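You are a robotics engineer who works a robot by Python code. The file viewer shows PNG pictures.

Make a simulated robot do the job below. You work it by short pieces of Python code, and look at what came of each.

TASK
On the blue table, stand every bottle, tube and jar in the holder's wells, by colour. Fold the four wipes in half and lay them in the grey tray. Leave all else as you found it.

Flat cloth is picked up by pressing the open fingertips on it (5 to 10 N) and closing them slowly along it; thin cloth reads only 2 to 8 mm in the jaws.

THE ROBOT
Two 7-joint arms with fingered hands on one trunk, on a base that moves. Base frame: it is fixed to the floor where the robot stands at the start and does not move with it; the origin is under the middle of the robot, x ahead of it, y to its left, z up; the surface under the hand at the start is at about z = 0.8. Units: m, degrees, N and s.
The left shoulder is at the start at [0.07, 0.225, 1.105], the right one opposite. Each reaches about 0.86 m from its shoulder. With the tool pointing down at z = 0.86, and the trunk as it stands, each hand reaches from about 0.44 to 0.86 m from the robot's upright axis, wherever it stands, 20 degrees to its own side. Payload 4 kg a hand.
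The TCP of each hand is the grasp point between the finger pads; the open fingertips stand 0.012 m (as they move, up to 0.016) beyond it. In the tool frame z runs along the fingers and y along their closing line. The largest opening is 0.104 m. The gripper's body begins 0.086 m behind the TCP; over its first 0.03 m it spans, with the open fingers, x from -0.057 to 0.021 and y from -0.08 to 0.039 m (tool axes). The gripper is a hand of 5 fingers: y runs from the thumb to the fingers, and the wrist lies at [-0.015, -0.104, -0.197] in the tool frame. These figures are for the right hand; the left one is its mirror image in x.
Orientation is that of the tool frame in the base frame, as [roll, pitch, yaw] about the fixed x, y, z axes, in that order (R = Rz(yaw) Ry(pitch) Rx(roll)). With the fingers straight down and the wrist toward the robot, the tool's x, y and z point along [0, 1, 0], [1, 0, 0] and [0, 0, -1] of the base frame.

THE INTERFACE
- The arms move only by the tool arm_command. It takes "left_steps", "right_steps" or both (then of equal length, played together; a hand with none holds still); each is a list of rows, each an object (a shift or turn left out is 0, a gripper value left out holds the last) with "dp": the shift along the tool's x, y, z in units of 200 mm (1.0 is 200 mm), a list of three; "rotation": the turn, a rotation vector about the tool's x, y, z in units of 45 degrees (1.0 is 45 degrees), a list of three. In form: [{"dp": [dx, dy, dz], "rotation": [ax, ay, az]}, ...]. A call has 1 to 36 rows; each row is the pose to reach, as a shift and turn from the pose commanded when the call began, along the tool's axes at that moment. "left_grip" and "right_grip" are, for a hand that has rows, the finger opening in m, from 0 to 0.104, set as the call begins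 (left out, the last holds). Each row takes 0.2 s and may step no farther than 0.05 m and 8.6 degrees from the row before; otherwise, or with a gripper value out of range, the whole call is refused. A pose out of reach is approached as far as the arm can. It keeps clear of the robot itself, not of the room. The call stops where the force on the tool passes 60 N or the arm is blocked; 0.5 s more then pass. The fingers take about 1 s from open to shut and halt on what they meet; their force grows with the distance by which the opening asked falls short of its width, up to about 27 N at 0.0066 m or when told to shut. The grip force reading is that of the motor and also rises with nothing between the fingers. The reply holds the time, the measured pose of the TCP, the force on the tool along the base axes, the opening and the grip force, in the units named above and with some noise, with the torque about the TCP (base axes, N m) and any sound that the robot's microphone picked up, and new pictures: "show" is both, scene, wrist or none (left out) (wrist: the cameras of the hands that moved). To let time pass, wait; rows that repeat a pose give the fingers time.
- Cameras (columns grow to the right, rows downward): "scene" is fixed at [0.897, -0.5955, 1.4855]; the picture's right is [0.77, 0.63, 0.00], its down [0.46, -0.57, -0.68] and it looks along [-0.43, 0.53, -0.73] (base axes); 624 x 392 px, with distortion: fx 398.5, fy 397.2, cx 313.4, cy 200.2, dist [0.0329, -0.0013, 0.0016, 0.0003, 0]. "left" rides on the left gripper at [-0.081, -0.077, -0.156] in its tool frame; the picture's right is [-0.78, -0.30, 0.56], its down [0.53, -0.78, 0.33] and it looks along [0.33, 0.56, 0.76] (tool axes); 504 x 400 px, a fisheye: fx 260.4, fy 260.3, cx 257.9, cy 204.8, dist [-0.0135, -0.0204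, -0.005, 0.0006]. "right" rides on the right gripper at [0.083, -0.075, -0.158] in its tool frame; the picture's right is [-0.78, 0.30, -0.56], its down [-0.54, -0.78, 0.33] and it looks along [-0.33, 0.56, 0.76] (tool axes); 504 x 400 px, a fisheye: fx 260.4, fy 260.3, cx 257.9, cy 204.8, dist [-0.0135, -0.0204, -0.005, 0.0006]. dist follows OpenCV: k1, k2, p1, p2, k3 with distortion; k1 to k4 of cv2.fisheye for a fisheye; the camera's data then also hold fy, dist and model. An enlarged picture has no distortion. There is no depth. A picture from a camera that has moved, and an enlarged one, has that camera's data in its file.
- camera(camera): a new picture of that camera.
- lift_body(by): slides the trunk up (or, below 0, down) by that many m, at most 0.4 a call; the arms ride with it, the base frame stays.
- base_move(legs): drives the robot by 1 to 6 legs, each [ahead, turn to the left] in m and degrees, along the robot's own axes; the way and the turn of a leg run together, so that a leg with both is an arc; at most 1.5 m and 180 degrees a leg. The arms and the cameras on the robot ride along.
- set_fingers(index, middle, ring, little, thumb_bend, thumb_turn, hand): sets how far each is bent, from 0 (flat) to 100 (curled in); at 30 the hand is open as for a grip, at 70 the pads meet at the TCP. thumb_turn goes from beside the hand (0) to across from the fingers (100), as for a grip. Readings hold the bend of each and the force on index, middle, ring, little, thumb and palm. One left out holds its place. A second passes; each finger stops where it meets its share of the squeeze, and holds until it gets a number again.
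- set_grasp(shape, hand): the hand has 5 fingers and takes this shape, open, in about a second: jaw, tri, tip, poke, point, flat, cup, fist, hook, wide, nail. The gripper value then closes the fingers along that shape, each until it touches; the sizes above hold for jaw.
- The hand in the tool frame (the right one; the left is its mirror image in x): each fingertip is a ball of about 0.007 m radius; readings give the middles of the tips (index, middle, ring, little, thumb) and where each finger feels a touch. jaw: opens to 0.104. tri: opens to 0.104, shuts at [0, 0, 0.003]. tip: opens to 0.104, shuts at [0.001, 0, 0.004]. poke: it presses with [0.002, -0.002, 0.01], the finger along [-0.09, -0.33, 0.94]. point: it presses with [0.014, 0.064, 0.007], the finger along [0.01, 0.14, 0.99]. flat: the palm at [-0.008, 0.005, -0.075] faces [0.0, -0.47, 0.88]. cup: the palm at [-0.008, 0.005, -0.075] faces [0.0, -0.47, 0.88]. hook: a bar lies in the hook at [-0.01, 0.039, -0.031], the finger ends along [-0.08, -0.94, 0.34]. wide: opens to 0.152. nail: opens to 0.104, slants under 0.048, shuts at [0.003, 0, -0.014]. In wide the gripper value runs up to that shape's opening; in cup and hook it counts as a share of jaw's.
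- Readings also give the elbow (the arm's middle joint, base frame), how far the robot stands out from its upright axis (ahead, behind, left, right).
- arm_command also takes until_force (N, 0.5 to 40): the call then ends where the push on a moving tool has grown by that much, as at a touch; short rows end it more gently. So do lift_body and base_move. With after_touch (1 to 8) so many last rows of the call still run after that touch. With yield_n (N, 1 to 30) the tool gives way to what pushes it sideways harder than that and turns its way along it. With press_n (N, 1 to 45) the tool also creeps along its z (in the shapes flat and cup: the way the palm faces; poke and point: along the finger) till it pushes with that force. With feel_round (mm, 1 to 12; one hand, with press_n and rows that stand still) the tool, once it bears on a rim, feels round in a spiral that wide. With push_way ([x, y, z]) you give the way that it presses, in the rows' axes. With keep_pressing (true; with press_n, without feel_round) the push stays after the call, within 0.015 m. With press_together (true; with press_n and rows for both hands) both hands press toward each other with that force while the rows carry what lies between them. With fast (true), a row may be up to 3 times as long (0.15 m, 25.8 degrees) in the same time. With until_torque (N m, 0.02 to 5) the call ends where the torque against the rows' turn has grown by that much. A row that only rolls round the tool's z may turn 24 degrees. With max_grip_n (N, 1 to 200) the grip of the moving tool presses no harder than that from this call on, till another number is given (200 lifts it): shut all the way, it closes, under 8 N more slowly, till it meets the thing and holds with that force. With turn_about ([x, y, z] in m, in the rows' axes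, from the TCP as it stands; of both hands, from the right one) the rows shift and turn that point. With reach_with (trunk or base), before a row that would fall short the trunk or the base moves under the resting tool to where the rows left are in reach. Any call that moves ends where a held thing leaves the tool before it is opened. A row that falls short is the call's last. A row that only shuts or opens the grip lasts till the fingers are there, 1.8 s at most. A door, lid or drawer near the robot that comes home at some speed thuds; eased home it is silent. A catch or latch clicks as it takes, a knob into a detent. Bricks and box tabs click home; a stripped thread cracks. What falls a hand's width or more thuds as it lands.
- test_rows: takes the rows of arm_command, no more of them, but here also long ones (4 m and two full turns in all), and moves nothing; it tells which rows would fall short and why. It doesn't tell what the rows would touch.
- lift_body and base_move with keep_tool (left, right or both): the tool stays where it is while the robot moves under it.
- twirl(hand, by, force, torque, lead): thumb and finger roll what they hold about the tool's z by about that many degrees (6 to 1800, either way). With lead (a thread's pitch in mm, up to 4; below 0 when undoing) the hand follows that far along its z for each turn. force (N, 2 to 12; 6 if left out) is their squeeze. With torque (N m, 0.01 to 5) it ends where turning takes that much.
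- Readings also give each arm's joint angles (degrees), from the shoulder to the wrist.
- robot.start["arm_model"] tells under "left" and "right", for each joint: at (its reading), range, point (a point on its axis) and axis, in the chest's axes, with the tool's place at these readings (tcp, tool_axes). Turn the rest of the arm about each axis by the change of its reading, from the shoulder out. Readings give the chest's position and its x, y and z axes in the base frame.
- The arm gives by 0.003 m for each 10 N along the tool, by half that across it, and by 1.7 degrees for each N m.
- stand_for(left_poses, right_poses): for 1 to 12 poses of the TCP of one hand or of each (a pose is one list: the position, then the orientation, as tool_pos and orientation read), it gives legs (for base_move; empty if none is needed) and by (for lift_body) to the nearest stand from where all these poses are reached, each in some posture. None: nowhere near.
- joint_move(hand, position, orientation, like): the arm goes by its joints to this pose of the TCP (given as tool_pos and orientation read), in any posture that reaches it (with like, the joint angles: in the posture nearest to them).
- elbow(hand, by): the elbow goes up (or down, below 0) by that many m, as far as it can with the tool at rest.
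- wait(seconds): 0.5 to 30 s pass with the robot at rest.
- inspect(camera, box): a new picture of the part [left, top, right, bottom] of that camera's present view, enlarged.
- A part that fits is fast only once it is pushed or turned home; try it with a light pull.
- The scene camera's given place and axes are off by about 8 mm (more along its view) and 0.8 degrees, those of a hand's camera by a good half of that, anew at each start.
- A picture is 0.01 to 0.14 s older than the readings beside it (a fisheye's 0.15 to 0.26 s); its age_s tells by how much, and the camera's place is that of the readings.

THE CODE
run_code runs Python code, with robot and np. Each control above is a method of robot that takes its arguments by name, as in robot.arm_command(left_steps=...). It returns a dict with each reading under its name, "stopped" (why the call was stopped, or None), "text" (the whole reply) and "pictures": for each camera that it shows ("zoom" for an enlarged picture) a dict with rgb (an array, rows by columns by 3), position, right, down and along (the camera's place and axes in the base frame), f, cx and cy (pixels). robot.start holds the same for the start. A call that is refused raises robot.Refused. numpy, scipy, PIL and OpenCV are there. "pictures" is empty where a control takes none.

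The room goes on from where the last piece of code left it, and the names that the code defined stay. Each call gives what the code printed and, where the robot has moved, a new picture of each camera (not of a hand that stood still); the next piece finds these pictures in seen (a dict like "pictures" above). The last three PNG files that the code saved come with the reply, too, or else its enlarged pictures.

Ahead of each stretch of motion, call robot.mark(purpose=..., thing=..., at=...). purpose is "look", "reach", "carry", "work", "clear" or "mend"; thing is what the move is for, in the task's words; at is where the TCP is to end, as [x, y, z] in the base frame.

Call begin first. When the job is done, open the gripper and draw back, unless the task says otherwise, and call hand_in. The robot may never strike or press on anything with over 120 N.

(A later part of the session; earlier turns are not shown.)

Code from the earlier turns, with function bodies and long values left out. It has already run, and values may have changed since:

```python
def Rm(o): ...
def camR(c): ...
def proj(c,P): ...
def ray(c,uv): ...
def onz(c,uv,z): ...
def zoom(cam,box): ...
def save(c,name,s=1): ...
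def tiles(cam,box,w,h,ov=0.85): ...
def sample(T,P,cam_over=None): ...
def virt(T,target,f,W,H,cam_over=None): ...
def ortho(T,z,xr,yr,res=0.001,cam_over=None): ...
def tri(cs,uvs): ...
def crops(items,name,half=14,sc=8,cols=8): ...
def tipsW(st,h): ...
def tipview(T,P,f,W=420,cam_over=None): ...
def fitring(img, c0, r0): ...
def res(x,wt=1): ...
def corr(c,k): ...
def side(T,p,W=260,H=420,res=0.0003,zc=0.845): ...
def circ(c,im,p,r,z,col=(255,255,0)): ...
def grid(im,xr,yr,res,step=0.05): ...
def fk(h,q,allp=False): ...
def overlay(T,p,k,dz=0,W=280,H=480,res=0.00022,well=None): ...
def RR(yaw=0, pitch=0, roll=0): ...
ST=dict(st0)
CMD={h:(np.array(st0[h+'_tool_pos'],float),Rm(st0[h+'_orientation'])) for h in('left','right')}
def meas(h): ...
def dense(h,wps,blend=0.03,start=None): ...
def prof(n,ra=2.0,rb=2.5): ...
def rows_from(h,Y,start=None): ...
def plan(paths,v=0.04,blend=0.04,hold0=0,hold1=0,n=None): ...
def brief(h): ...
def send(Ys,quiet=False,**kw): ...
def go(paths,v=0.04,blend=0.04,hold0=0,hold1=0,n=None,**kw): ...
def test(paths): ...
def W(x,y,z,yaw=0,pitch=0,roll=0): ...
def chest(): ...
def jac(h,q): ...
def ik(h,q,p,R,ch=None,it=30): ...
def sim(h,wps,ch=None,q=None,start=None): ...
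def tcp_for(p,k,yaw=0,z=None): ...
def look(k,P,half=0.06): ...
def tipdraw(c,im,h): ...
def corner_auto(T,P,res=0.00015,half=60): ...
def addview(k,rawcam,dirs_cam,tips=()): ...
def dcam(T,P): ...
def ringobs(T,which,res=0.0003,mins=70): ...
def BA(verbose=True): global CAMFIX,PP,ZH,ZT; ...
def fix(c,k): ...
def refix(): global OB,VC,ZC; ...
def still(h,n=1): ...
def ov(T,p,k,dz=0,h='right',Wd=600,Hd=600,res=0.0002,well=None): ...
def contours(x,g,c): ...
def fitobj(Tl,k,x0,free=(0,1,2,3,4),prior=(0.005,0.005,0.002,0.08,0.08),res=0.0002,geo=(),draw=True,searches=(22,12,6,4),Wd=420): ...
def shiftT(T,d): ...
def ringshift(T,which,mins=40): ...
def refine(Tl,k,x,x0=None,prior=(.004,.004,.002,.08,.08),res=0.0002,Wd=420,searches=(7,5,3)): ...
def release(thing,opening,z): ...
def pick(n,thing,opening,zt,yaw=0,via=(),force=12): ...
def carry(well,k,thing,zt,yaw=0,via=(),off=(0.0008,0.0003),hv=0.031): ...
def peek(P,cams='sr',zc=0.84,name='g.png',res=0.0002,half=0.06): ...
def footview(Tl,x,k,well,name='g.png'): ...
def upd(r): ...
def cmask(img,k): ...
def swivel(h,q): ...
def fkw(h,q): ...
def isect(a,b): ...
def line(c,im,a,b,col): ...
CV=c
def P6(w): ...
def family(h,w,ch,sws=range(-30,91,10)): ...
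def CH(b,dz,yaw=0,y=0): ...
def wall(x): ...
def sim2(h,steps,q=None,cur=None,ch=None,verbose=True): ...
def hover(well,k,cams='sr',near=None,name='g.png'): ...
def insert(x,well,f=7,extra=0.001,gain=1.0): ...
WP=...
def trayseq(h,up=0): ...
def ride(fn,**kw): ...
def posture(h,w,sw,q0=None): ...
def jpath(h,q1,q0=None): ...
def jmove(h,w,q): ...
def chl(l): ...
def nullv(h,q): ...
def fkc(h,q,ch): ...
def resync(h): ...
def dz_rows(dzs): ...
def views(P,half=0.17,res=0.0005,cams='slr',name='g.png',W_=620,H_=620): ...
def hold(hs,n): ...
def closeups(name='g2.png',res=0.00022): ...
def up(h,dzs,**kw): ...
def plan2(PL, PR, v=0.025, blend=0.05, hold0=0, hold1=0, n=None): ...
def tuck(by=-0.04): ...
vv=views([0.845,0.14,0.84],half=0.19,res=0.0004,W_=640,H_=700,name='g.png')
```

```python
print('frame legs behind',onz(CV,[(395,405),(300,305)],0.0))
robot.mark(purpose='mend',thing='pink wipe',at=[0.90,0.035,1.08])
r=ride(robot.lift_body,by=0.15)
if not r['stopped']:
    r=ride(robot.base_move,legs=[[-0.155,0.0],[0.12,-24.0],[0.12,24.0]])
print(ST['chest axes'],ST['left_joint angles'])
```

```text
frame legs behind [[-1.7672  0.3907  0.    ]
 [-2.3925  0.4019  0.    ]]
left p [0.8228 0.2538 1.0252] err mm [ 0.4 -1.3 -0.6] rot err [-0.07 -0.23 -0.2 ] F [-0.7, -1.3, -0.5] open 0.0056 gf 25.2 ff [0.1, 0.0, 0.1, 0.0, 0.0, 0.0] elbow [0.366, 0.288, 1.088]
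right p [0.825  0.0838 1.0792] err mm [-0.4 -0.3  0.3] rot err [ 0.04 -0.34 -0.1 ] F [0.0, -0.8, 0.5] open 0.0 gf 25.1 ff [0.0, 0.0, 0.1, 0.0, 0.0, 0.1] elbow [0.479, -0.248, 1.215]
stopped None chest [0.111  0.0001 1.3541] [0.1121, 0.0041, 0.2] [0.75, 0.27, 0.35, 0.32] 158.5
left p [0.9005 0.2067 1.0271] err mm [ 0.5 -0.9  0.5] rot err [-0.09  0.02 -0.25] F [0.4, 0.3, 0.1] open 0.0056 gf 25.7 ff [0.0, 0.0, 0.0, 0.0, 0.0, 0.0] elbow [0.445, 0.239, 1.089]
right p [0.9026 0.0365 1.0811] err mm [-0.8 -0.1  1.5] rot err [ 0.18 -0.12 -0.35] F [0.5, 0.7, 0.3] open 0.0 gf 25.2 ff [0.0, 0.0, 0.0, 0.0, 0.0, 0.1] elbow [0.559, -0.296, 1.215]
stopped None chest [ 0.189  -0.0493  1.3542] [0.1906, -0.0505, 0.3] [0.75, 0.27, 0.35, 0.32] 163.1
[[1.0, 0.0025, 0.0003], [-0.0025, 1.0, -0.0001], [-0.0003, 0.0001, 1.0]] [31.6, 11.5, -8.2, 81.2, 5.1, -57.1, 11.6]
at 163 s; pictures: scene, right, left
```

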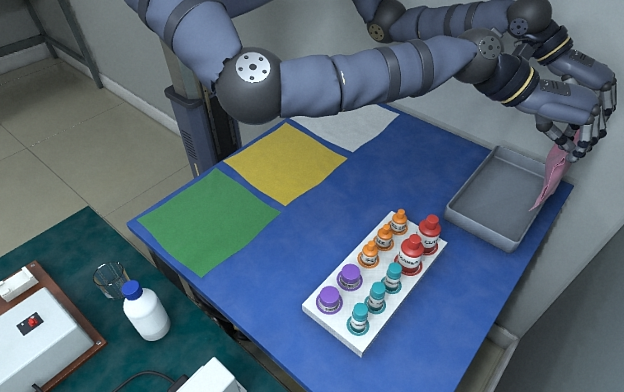

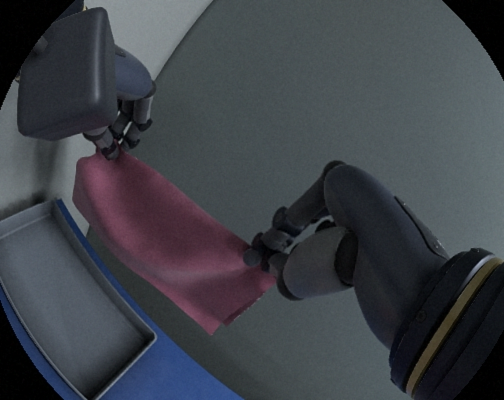

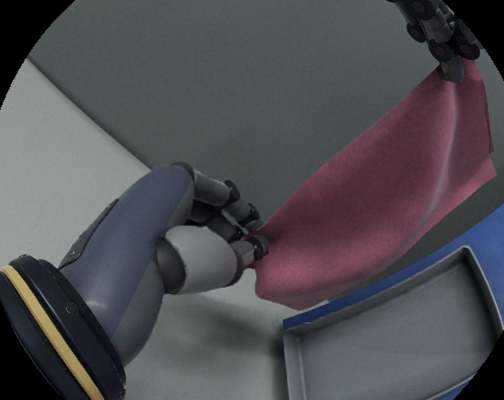

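```python
PL=[W(.945,.255,1.065,8,35)]; PR=[W(.955,.081,1.083,23,42)]
sim2('left',PL); sim2('right',PR); t_=test({'left':PL,'right':PR})['text'].split('\nleft fingertips')[0]; print(t_)
robot.mark(purpose='carry',thing='pink wipe',at=[0.79,0.081,0.856])
if t_.startswith('every'):
    r=send(plan2(PL,PR,v=0.022)); print(ST['left_joint angles'],swivel('left',ST['left_joint angles']))
    r=ride(robot.lift_body,by=-0.15)
    vv=views([0.92,0.17,0.86],half=0.2,res=0.00045)
```

```text
[0.945 0.255 1.065] q [ 32  12  -5  77  -2 -37  15] sw 14 e 0.000 elb [0.45 0.24 1.09] wall 0.065 tab 0.240 chest 0.075 lim 35
[0.955 0.081 1.083] q [ 58  -5 -64  47 -21 -24  72] sw 52 e 0.000 elb [ 0.54 -0.23  1.19] wall 0.327 tab 0.341 chest 0.049 lim 18
every row is in reach
left p [0.9457 0.2542 1.0649] err mm [ 0.7 -0.8 -0.1] rot err [-0.21  0.07 -0.2 ] F [-0.3, -1.5, 0.0] open 0.0056 gf 25.2 ff [0.0, 0.0, 0.1, 0.0, 0.1, 0.0] elbow [0.446, 0.245, 1.09]
right p [0.9553 0.0801 1.0847] err mm [ 0.3 -0.9  1.7] rot err [ 0.13 -0.05 -0.3 ] F [-1.1, -0.2, 1.1] open 0.0 gf 25.3 ff [0.0, 0.0, 0.1, 0.0, 0.0, 0.0] elbow [0.5471, -0.231, 1.195]
  >> ["left joints allow a turn about the tool's z of: [120.0, -40.0]", "right joints allow a turn about the tool's z of: [30.0, -60.0]"]
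[31.8, 12.3, -4.4, 76.7, -1.0, -37.1, 14.7] 13.671081401365853
left p [0.9457 0.2543 0.9162] err mm [ 1.2 -0.7  0.6] rot err [-0.2  0.  -0.2] F [0.2, -1.6, -0.6] open 0.0056 gf 25.2 ff [0.0, 0.0, 0.0, 0.1, 0.0, 0.0] elbow [0.446, 0.244, 0.941]
right p [0.9545 0.0798 0.9357] err mm [-0.  -1.2  2.1] rot err [ 0.17 -0.12 -0.2 ] F [-1.2, -0.1, 1.4] open 0.0 gf 24.9 ff [0.1, 0.0, 0.0, 0.0, 0.0, 0.1] elbow [0.547, -0.232, 1.045]
stopped None chest [ 0.189  -0.0493  1.2043] [0.1905, -0.0505, 0.3] [0.79, 0.27, 0.36, 0.31] 170.4
at 171 s; pictures: scene, right, left, g.png
```

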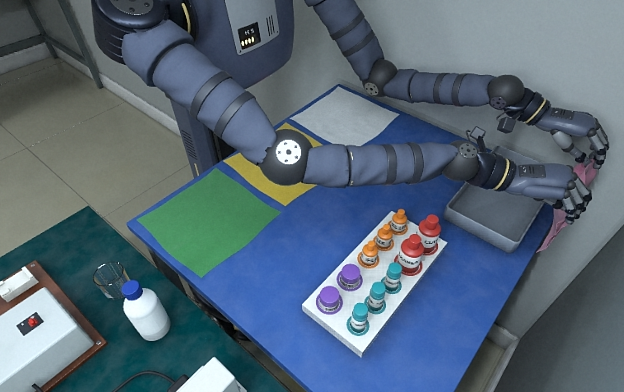

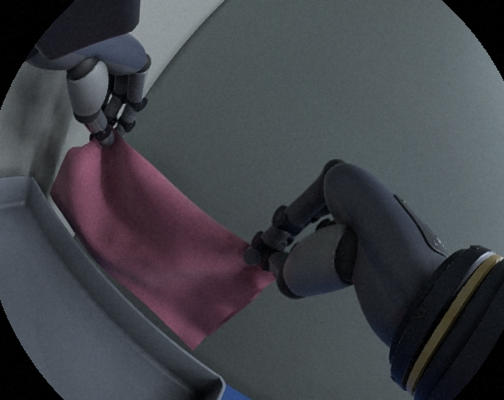

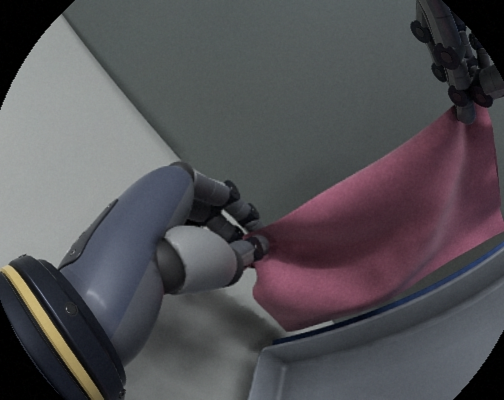

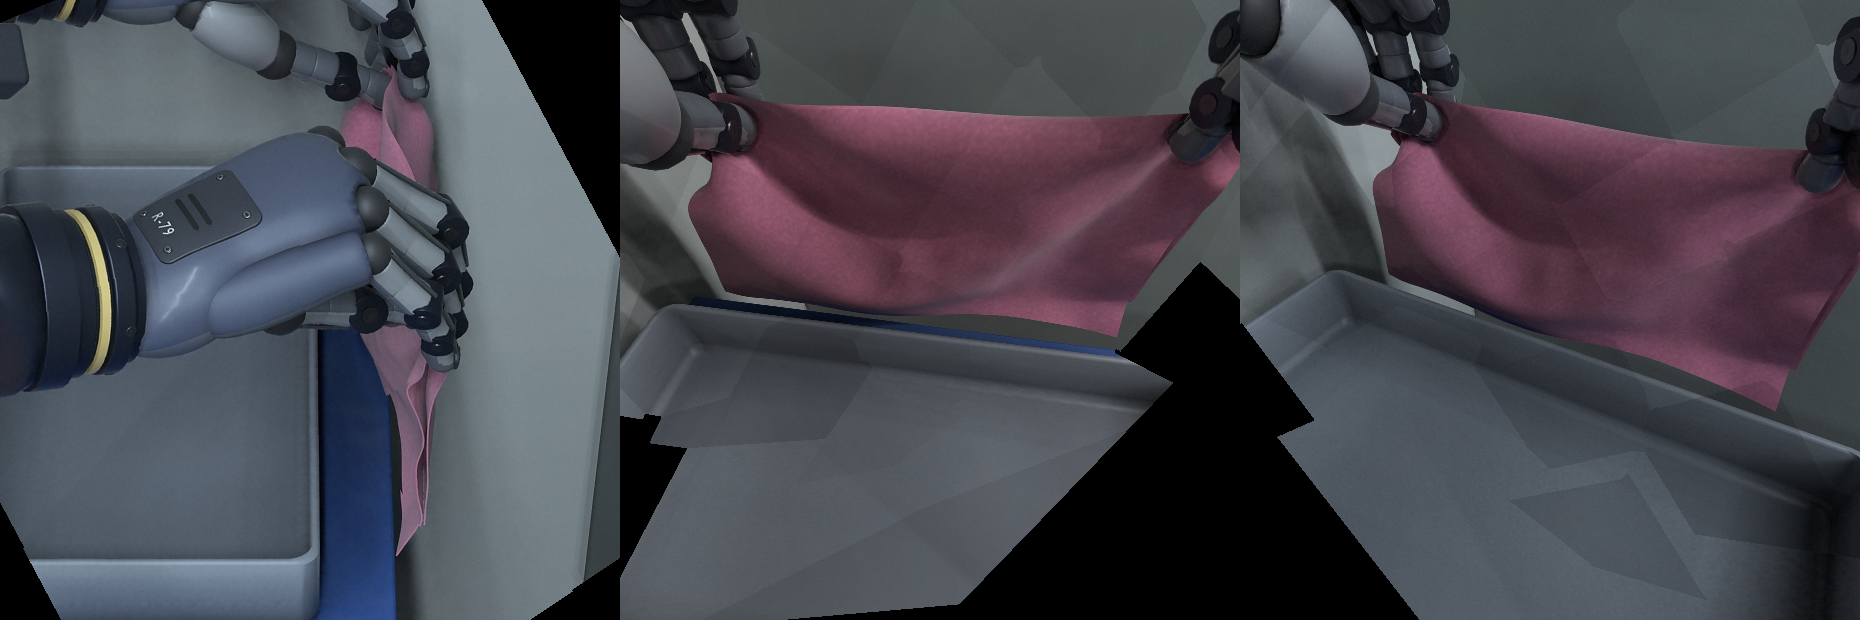

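```python
PL=[W(.888,.255,.885,8,28),W(.822,.255,.868,8,18),W(.780,.255,.856,8,12)]
PR=[W(.90,.081,.895,23,33),W(.835,.081,.872,23,20),W(.792,.081,.857,23,12)]
sim2('left',PL); sim2('right',PR)
r=send(plan2(PL,PR,v=0.016,blend=0.04)); print(ST['left_joint angles'],swivel('left',ST['left_joint angles']))
vv=views([0.845,0.17,0.82],half=0.2,res=0.0004,W_=640,H_=700)
```

```text
[0.888 0.255 0.885] q [ 24  14  -4  88   1 -47  14] sw 16 e 0.000 elb [0.41 0.25 0.92] wall 0.056 tab 0.071 chest 0.077 lim 36
[0.822 0.255 0.868] q [ 18  16  -3  99   6 -62  14] sw 18 e 0.000 elb [0.37 0.27 0.91] wall 0.043 tab 0.060 chest 0.081 lim 38
[0.78  0.255 0.856] q [ 14  18  -2 104   8 -69  14] sw 19 e 0.000 elb [0.35 0.28 0.9 ] wall 0.036 tab 0.055 chest 0.085 lim 40
[0.9   0.081 0.895] q [ 58   1 -74  60  -6 -37  67] sw 60 e 0.000 elb [ 0.54 -0.26  1.03] wall 0.322 tab 0.186 chest 0.055 lim 21
[0.835 0.081 0.872] q [ 58   3 -77  72  11 -51  59] sw 63 e 0.000 elb [ 0.54 -0.27  1.04] wall 0.312 tab 0.187 chest 0.061 lim 25
[0.792 0.081 0.857] q [ 58   3 -78  77  17 -60  57] sw 62 e 0.000 elb [ 0.54 -0.27  1.03] wall 0.303 tab 0.184 chest 0.063 lim 26
left p [0.7814 0.2547 0.8562] err mm [ 1.4 -0.3  0.2] rot err [ 0.07  0.21 -0.1 ] F [0.6, -0.5, -1.0] open 0.0056 gf 24.7 ff [0.0, 0.1, 0.0, 0.1, 0.1, 0.0] elbow [0.354, 0.275, 0.904]
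right p [0.7929 0.0813 0.8586] err mm [0.9 0.3 1.6] rot err [ 0.35 -0.07 -0.4 ] F [1.3, 1.0, 2.0] open 0.0 gf 24.7 ff [0.0, 0.0, 0.1, 0.0, 0.0, 0.0] elbow [0.547, -0.275, 1.041]
  >> ["left joints allow a turn about the tool's z of: [200.0, -200.0]", "right joints allow a turn about the tool's z of: [60.0, -40.0]"]
[14.1, 17.5, -1.8, 104.2, 8.0, -69.5, 13.6] 19.197217592889277
at 175 s; pictures: scene, right, left, g.png
```

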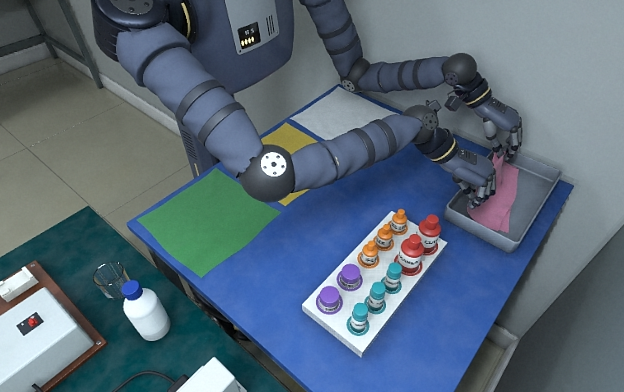

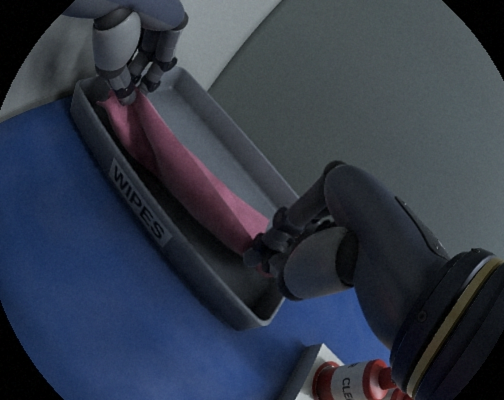

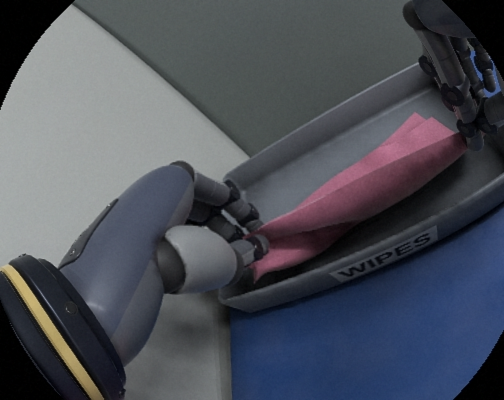

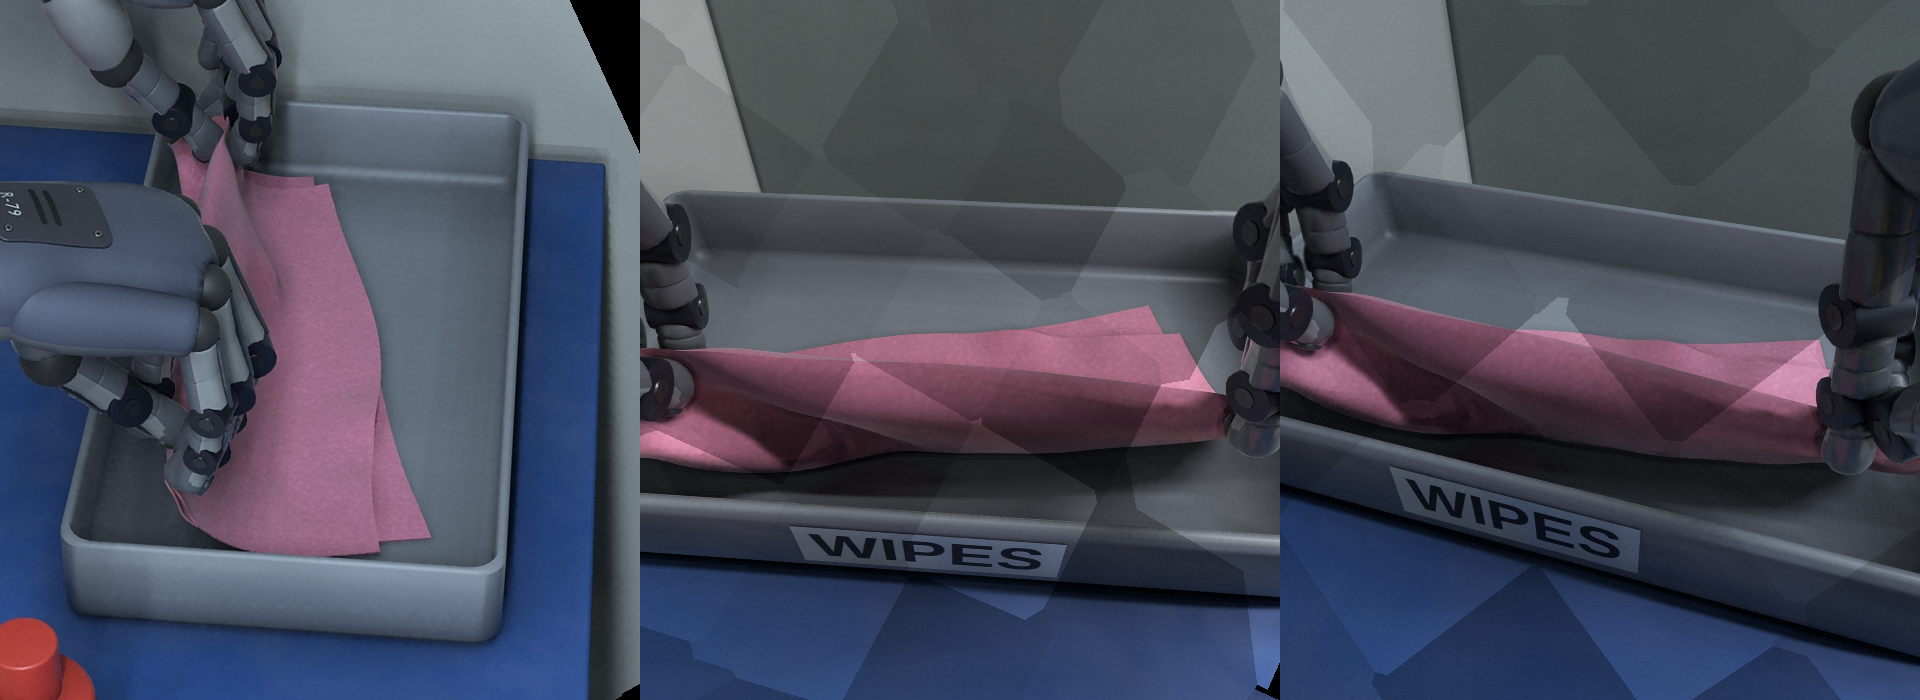

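```python
PL=[W(.815,.255,.848,8,20)]; PR=[W(.808,.081,.848,23,18)]
r=send(plan2(PL,PR,n=4))
vv=views([0.845,0.17,0.82],half=0.2,res=0.0004,W_=640,H_=700)
```

```text
left p [0.8164 0.2542 0.847 ] err mm [ 1.4 -0.8 -1. ] rot err [-0.04  0.3  -0.1 ] F [-0.5, -0.2, -0.7] open 0.0056 gf 25.0 ff [0.1, 0.0, 0.1, 0.0, 0.0, 0.1] elbow [0.356, 0.265, 0.902]
right p [0.8091 0.0811 0.8493] err mm [1.1 0.1 1.3] rot err [ 0.5  0.1 -0.3] F [-1.4, -0.7, 1.7] open 0.0 gf 25.2 ff [0.0, 0.0, 0.0, 0.0, 0.1, 0.0] elbow [0.542, -0.279, 1.032]
  >> ["left joints allow a turn about the tool's z of: [200.0, -50.0]", "right joints allow a turn about the tool's z of: [50.0, -40.0]"]
at 176 s; pictures: scene, right, left, g.png
```

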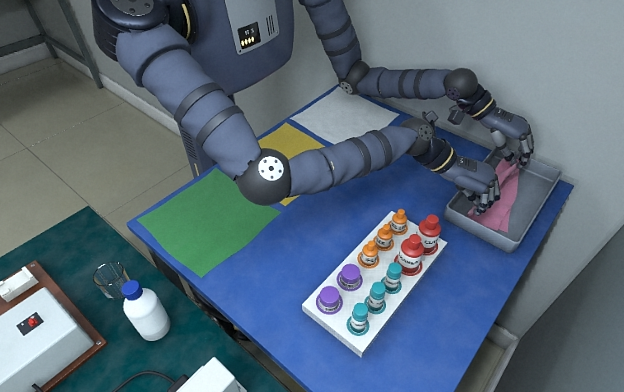

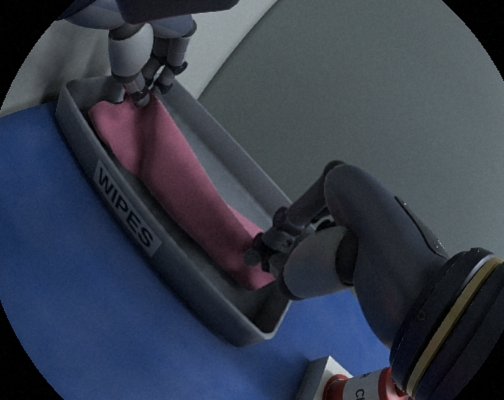

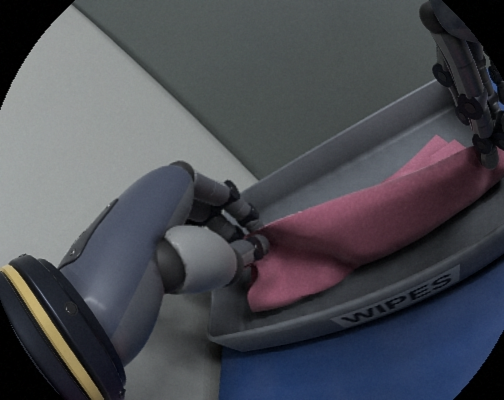

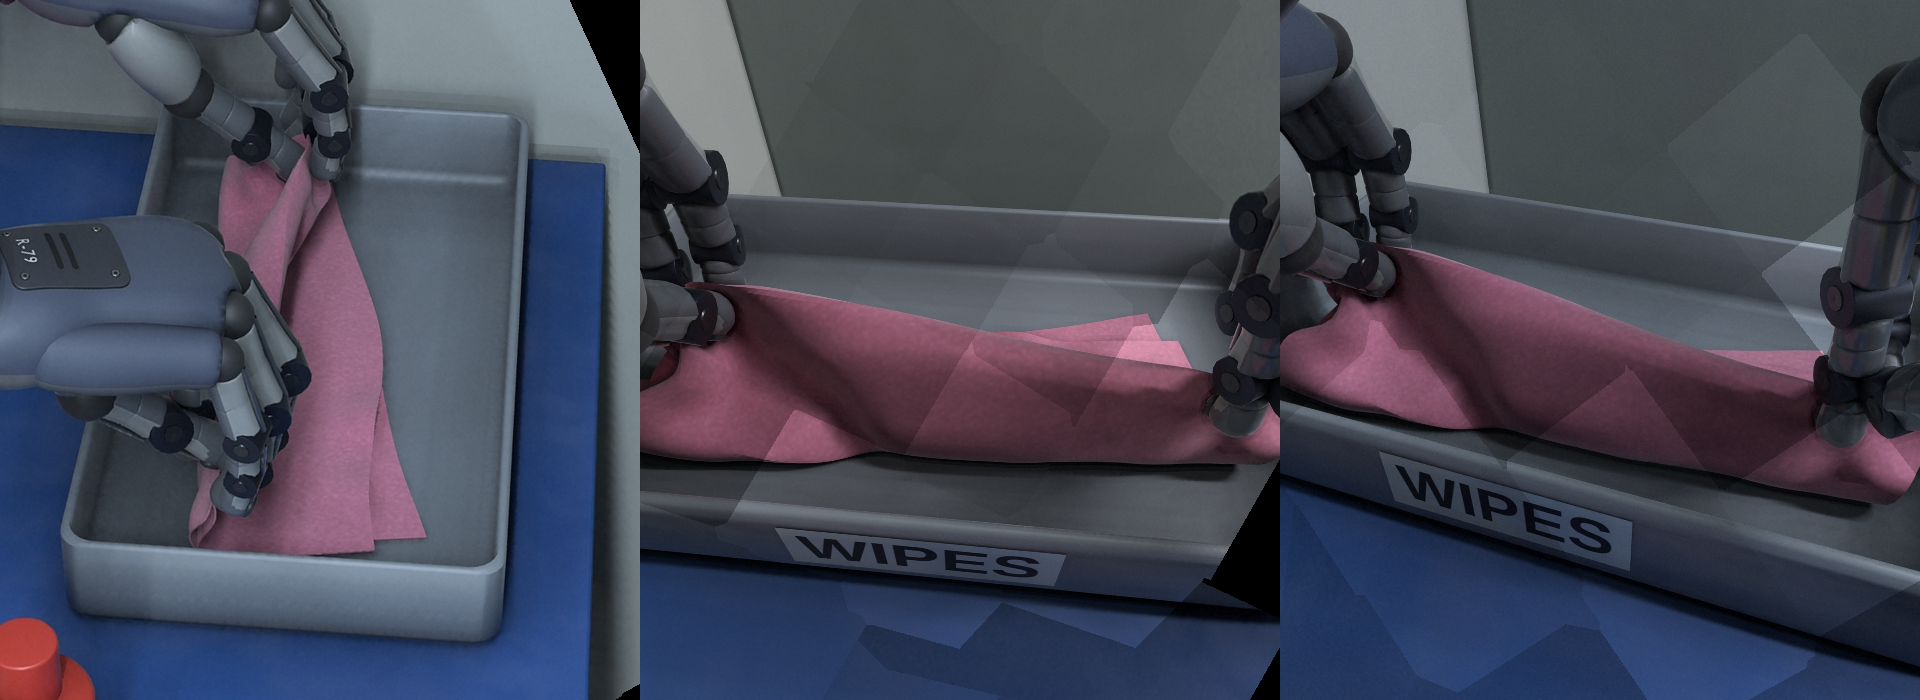

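```python
robot.mark(purpose='mend',thing='pink wipe',at=[0.798,0.084,0.832])
PL=[W(.83,.255,.91,8,24),W(.87,.255,.958,8,30),W(.945,.255,.958,8,35),W(.947,.255,.905,8,35)]
PR=[W(.83,.081,.93,23,25),W(.87,.081,.978,23,33),W(.95,.081,.978,23,42),W(.952,.081,.93,23,42)]
r=send(plan2(PL,PR,v=0.026,blend=0.04),quiet=True)
PL=[W(.90,.254,.872,8,30),W(.85,.253,.853,8,22),W(.825,.252,.838,8,16),W(.812,.252,.827,8,12)]
PR=[W(.90,.082,.885,23,32),W(.84,.083,.860,23,20),W(.812,.084,.844,23,11),W(.798,.084,.833,23,6)]
r=send(plan2(PL,PR,v=0.014,blend=0.03),until_force=8); print(ST['left_joint angles'],swivel('left',ST['left_joint angles']))
vv=views([0.845,0.17,0.82],half=0.2,res=0.0004,W_=640,H_=700)
```

```text
>> ["left joints allow a turn about the tool's z of: [110.0, -40.0]", "right joints allow a turn about the tool's z of: [40.0, -60.0]"]
left p [0.8131 0.2515 0.8272] err mm [ 1.1 -0.5  0.2] rot err [-0.18 -0.13 -0.2 ] F [1.7, 0.9, 0.3] open 0.0056 gf 25.1 ff [0.0, 0.1, 0.0, 0.0, 0.0, 0.0] elbow [0.372, 0.265, 0.907]
right p [0.7985 0.0843 0.8338] err mm [0.5 0.3 0.8] rot err [ 0.22 -0.01 -0.3 ] F [-1.5, 0.9, -1.5] open 0.0 gf 24.9 ff [0.0, 0.0, 0.0, 0.1, 0.0, 0.0] elbow [0.564, -0.257, 1.075]
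  >> ["left joints allow a turn about the tool's z of: [160.0, -170.0]", "right joints allow a turn about the tool's z of: [50.0, -40.0]"]
[17.3, 15.8, -3.3, 94.4, 6.9, -62.6, 13.1] 17.98564456740569
at 187 s; pictures: scene, right, left, g.png
```

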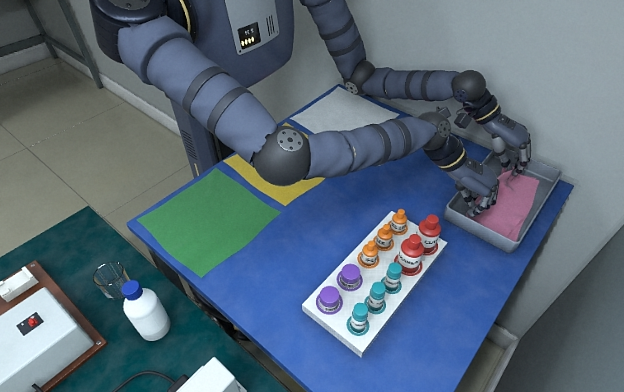

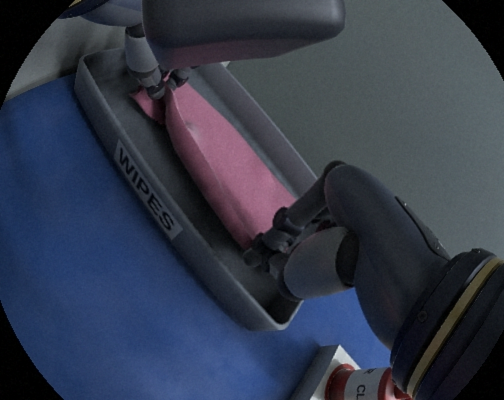

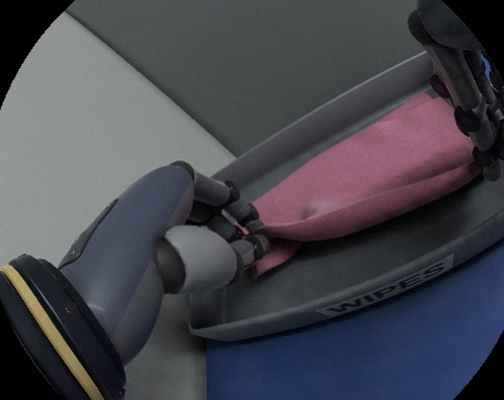

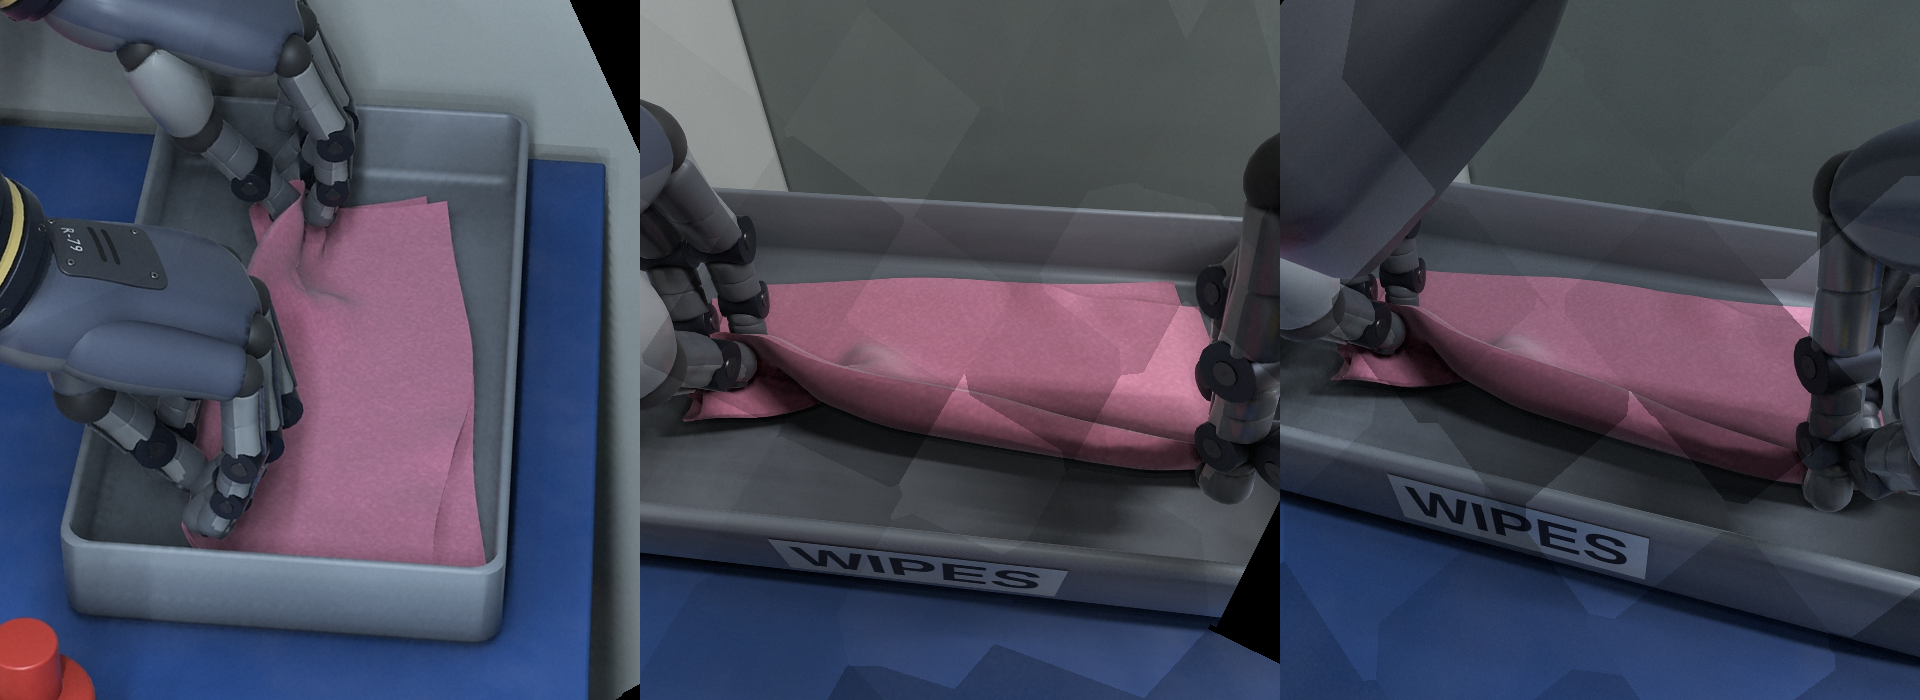

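```python
robot.mark(purpose='clear',thing='pink wipe',at=[0.80,0.084,0.92])
PL=[W(.812,.252,.85,8,12),W(.80,.252,.92,8,14)]; PR=[W(.801,.084,.852,23,8),W(.80,.080,.92,23,14)]
r=send(plan2(PL,PR,v=0.022,blend=0.02,hold0=1),left_grip=0.026,right_grip=0.02)
vv=views([0.845,0.17,0.81],half=0.2,res=0.0004,W_=640,H_=700)
def traytop(name='o.png',cams='slr',z=0.807):
    xr,yr=(0.745,0.94),(0.015,0.33); save(np.hstack([grid(ortho(vv[c][0],z,xr,yr,0.0005),xr,yr,0.0005) for c in cams if c in vv]),name)
traytop()
```

```text
left p [0.8017 0.2519 0.9197] err mm [ 1.7 -0.1 -0.3] rot err [ 0.18  0.13 -0.2 ] F [1.0, 0.7, -0.1] open 0.0257 gf 0.1 ff [0.1, 0.1, 0.1, 0.1, 0.1, 0.1] elbow [0.392, 0.276, 0.919]
right p [0.8006 0.0797 0.9209] err mm [ 0.6 -0.3  0.9] rot err [ 0.04 -0.09 -0.3 ] F [-1.3, 1.4, -2.1] open 0.0218 gf 0.1 ff [0.0, 0.0, 0.0, 0.0, 0.0, 0.1] elbow [0.575, -0.288, 1.104]
  >> ["left joints allow a turn about the tool's z of: [200.0, -200.0]", "right joints allow a turn about the tool's z of: [70.0, -40.0]"]
at 190 s; pictures: scene, right, left, g.png, o.png
```

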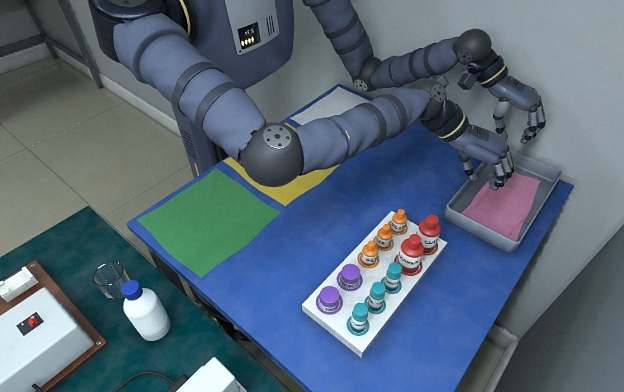

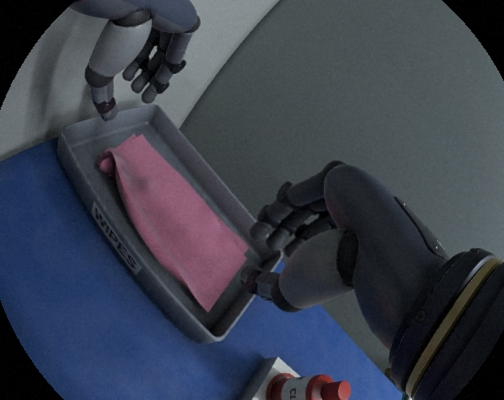

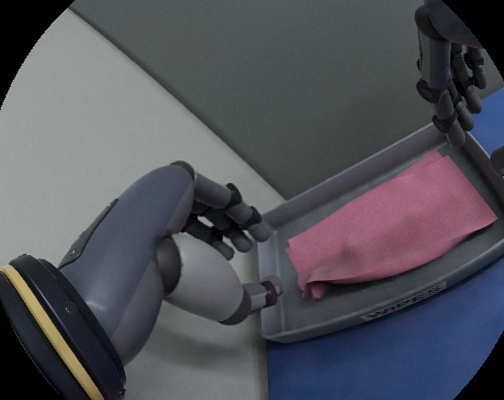

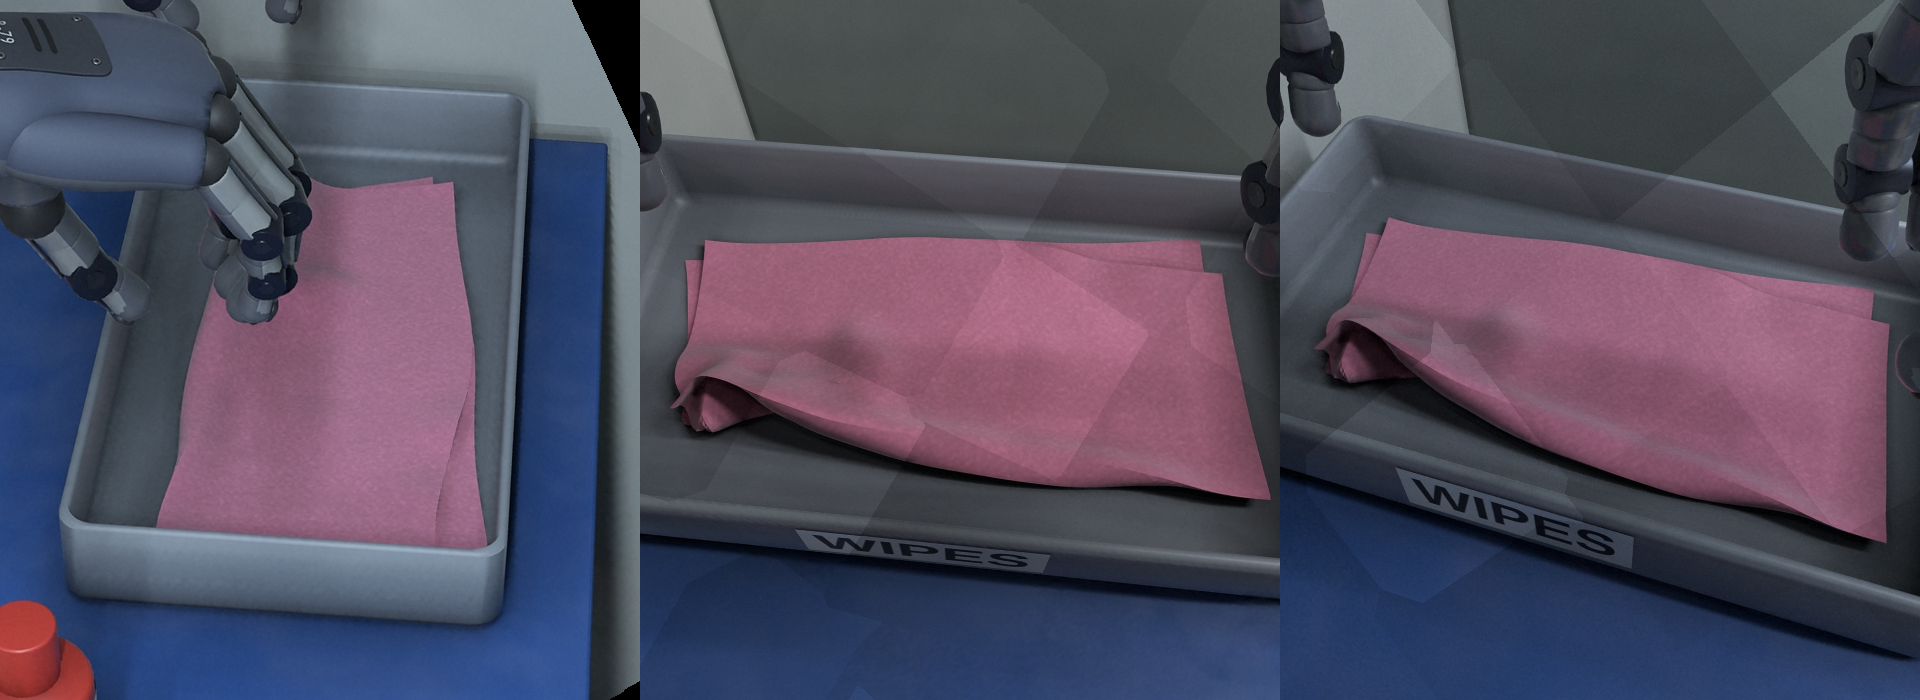

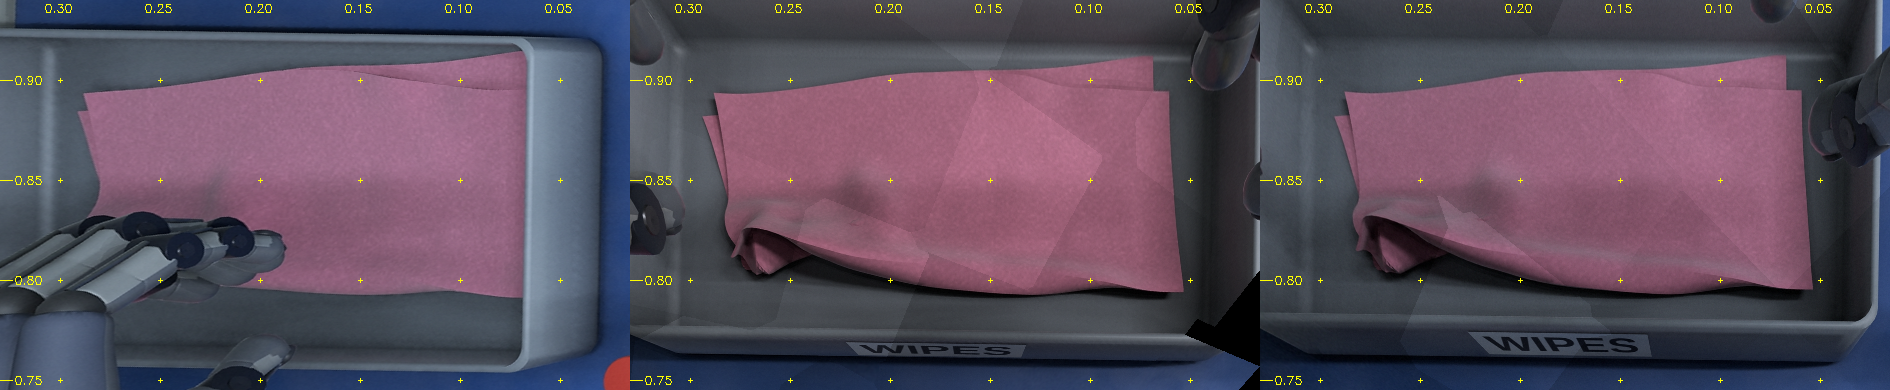

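```python
vv2=views([0.815,0.26,0.815],half=0.06,res=0.00014,W_=700,H_=600,cams='lr')
save(np.hstack([(255*(vv2[k][1]['rgb']/255.)**0.65).astype(np.uint8) for k in 'lr']),'g.png')
```

```text
at 190 s; pictures: g.png
```

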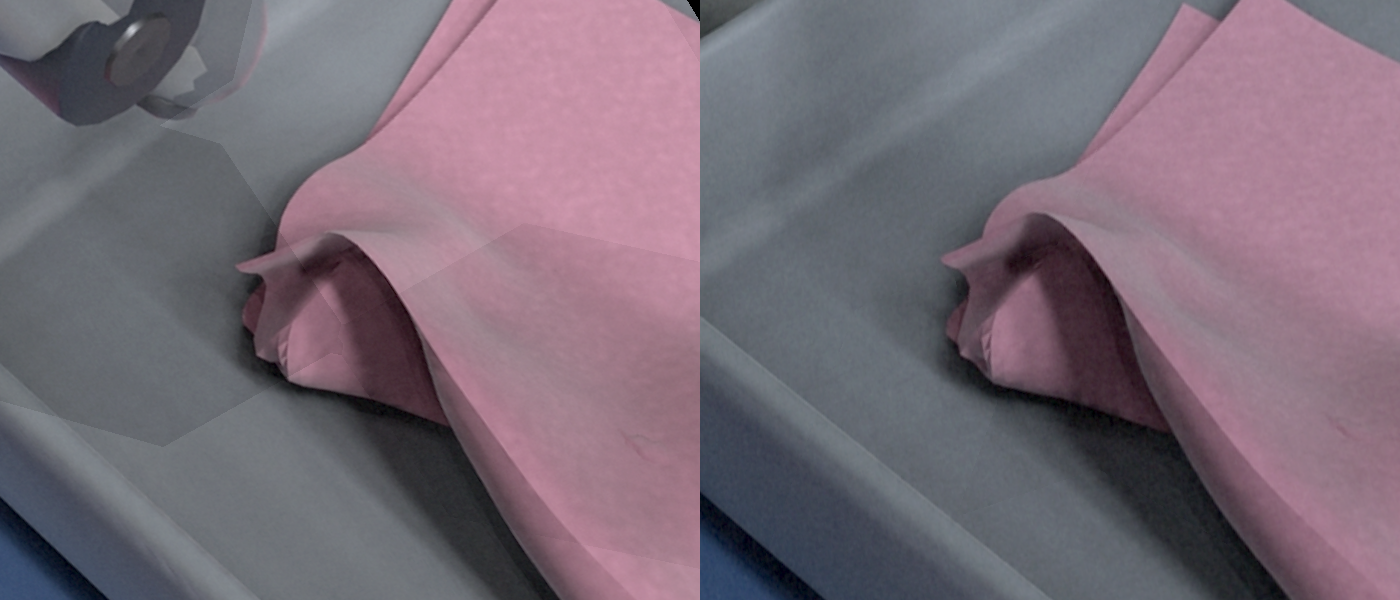

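```python
def wall(x): return 0.339+(1.09-x)*0.0227   # 4 mm tighter: where the elbow touched
WP['white']=dict(L=(.3655,.297),R=(.360,.122),yl=10,yr=24)
for h,key,yk in(('left','L','yl'),('right','R','yr')):
    w=WP['white']; y,yw=(.255,8) if h=='left' else (.081,23)
    print(h); sim2(h,[(None,(-.25,0,0)),W(w[key][0]+.02,w[key][1],.87,w[yk],2),W(*w[key],.812,w[yk]),W(w[key][0]+.02,w[key][1]-.01,.92,w[yk],5),W(.48,y,.98,yw,15),W(.70,y,.98,yw,38),(None,(.25,0,0)),W(.95,y,.92,yw,38),W(.81,y,.83,yw,10)])
Tsc=[fix(t,'s') for t in tiles('scene',[115,75,420,290],104,65)]
xr,yr=(0.2,0.52),(-0.45,0.38)
save(grid(ortho(Tsc,0.801,xr,yr,0.0005),xr,yr,0.0005),'top.png')
```

```text
left
[0.386 0.297 0.87 ] q [ -4  23  12 127  19 -87  13] sw 26 e 0.000 elb [0.01 0.31 0.9 ] wall 0.006 tab 0.053 chest 0.089 lim 17
[0.366 0.297 0.812] q [-11  21  12 123  17 -78  11] sw 27 e 0.000 elb [-0.03  0.3   0.9 ] wall 0.012 tab 0.051 chest 0.094 lim 18
[0.386 0.287 0.92 ] q [  0  24  12 133  19 -94  15] sw 25 e 0.000 elb [0.03 0.31 0.9 ] wall 0.001 tab 0.051 chest 0.095 lim 11
[0.48  0.255 0.98 ] q [ 18  22   2 125  13 -90  16] sw 21 e 0.000 elb [0.12 0.3  0.92] wall 0.001 tab 0.058 chest 0.096 lim 12
[0.7   0.255 0.98 ] q [ 35  14  -6  82  -1 -42  16] sw 15 e 0.000 elb [0.21 0.26 0.95] wall 0.015 tab 0.073 chest 0.081 lim 23
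[0.95  0.255 0.92 ] q [ 31  13  -5  76  -4 -33  17] sw 15 e 0.000 elb [0.44 0.25 0.94] wall 0.053 tab 0.091 chest 0.077 lim 36
[0.81  0.255 0.83 ] q [ 19  18  -5  94   9 -65  15] sw 21 e 0.000 elb [0.38 0.28 0.91] wall 0.029 tab 0.065 chest 0.079 lim 37
right
[0.38  0.122 0.87 ] q [ 65  -1 -92  96  28 -81  77] sw 73 e 0.000 elb [ 0.31 -0.25  1.07] wall 0.256 tab 0.218 chest 0.058 lim 22
[0.36  0.122 0.812] q [ 60  -2 -97  93  24 -77  79] sw 72 e 0.000 elb [ 0.29 -0.24  1.04] wall 0.254 tab 0.191 chest 0.054 lim 21
[0.38  0.112 0.92 ] q [ 69   1 -89 103  29 -86  77] sw 74 e 0.000 elb [ 0.32 -0.26  1.09] wall 0.258 tab 0.201 chest 0.057 lim 22
[0.48  0.081 0.98 ] q [ 75   8 -85 100  27 -76  71] sw 77 e 0.000 elb [ 0.33 -0.3   1.12] wall 0.279 tab 0.246 chest 0.068 lim 26
[0.7   0.081 0.98 ] q [ 72   0 -83  55   2 -33  75] sw 75 e 0.000 elb [ 0.32 -0.25  1.1 ] wall 0.312 tab 0.255 chest 0.063 lim 23
[0.95  0.081 0.92 ] q [ 66  -3 -81  47 -10 -27  82] sw 71 e 0.000 elb [ 0.56 -0.24  1.07] wall 0.321 tab 0.223 chest 0.055 lim 20
[0.81  0.081 0.83 ] q [ 66   2 -90  68  26 -51  64] sw 77 e 0.000 elb [ 0.56 -0.26  1.07] wall 0.296 tab 0.220 chest 0.059 lim 22
at 190 s; pictures: top.png
```

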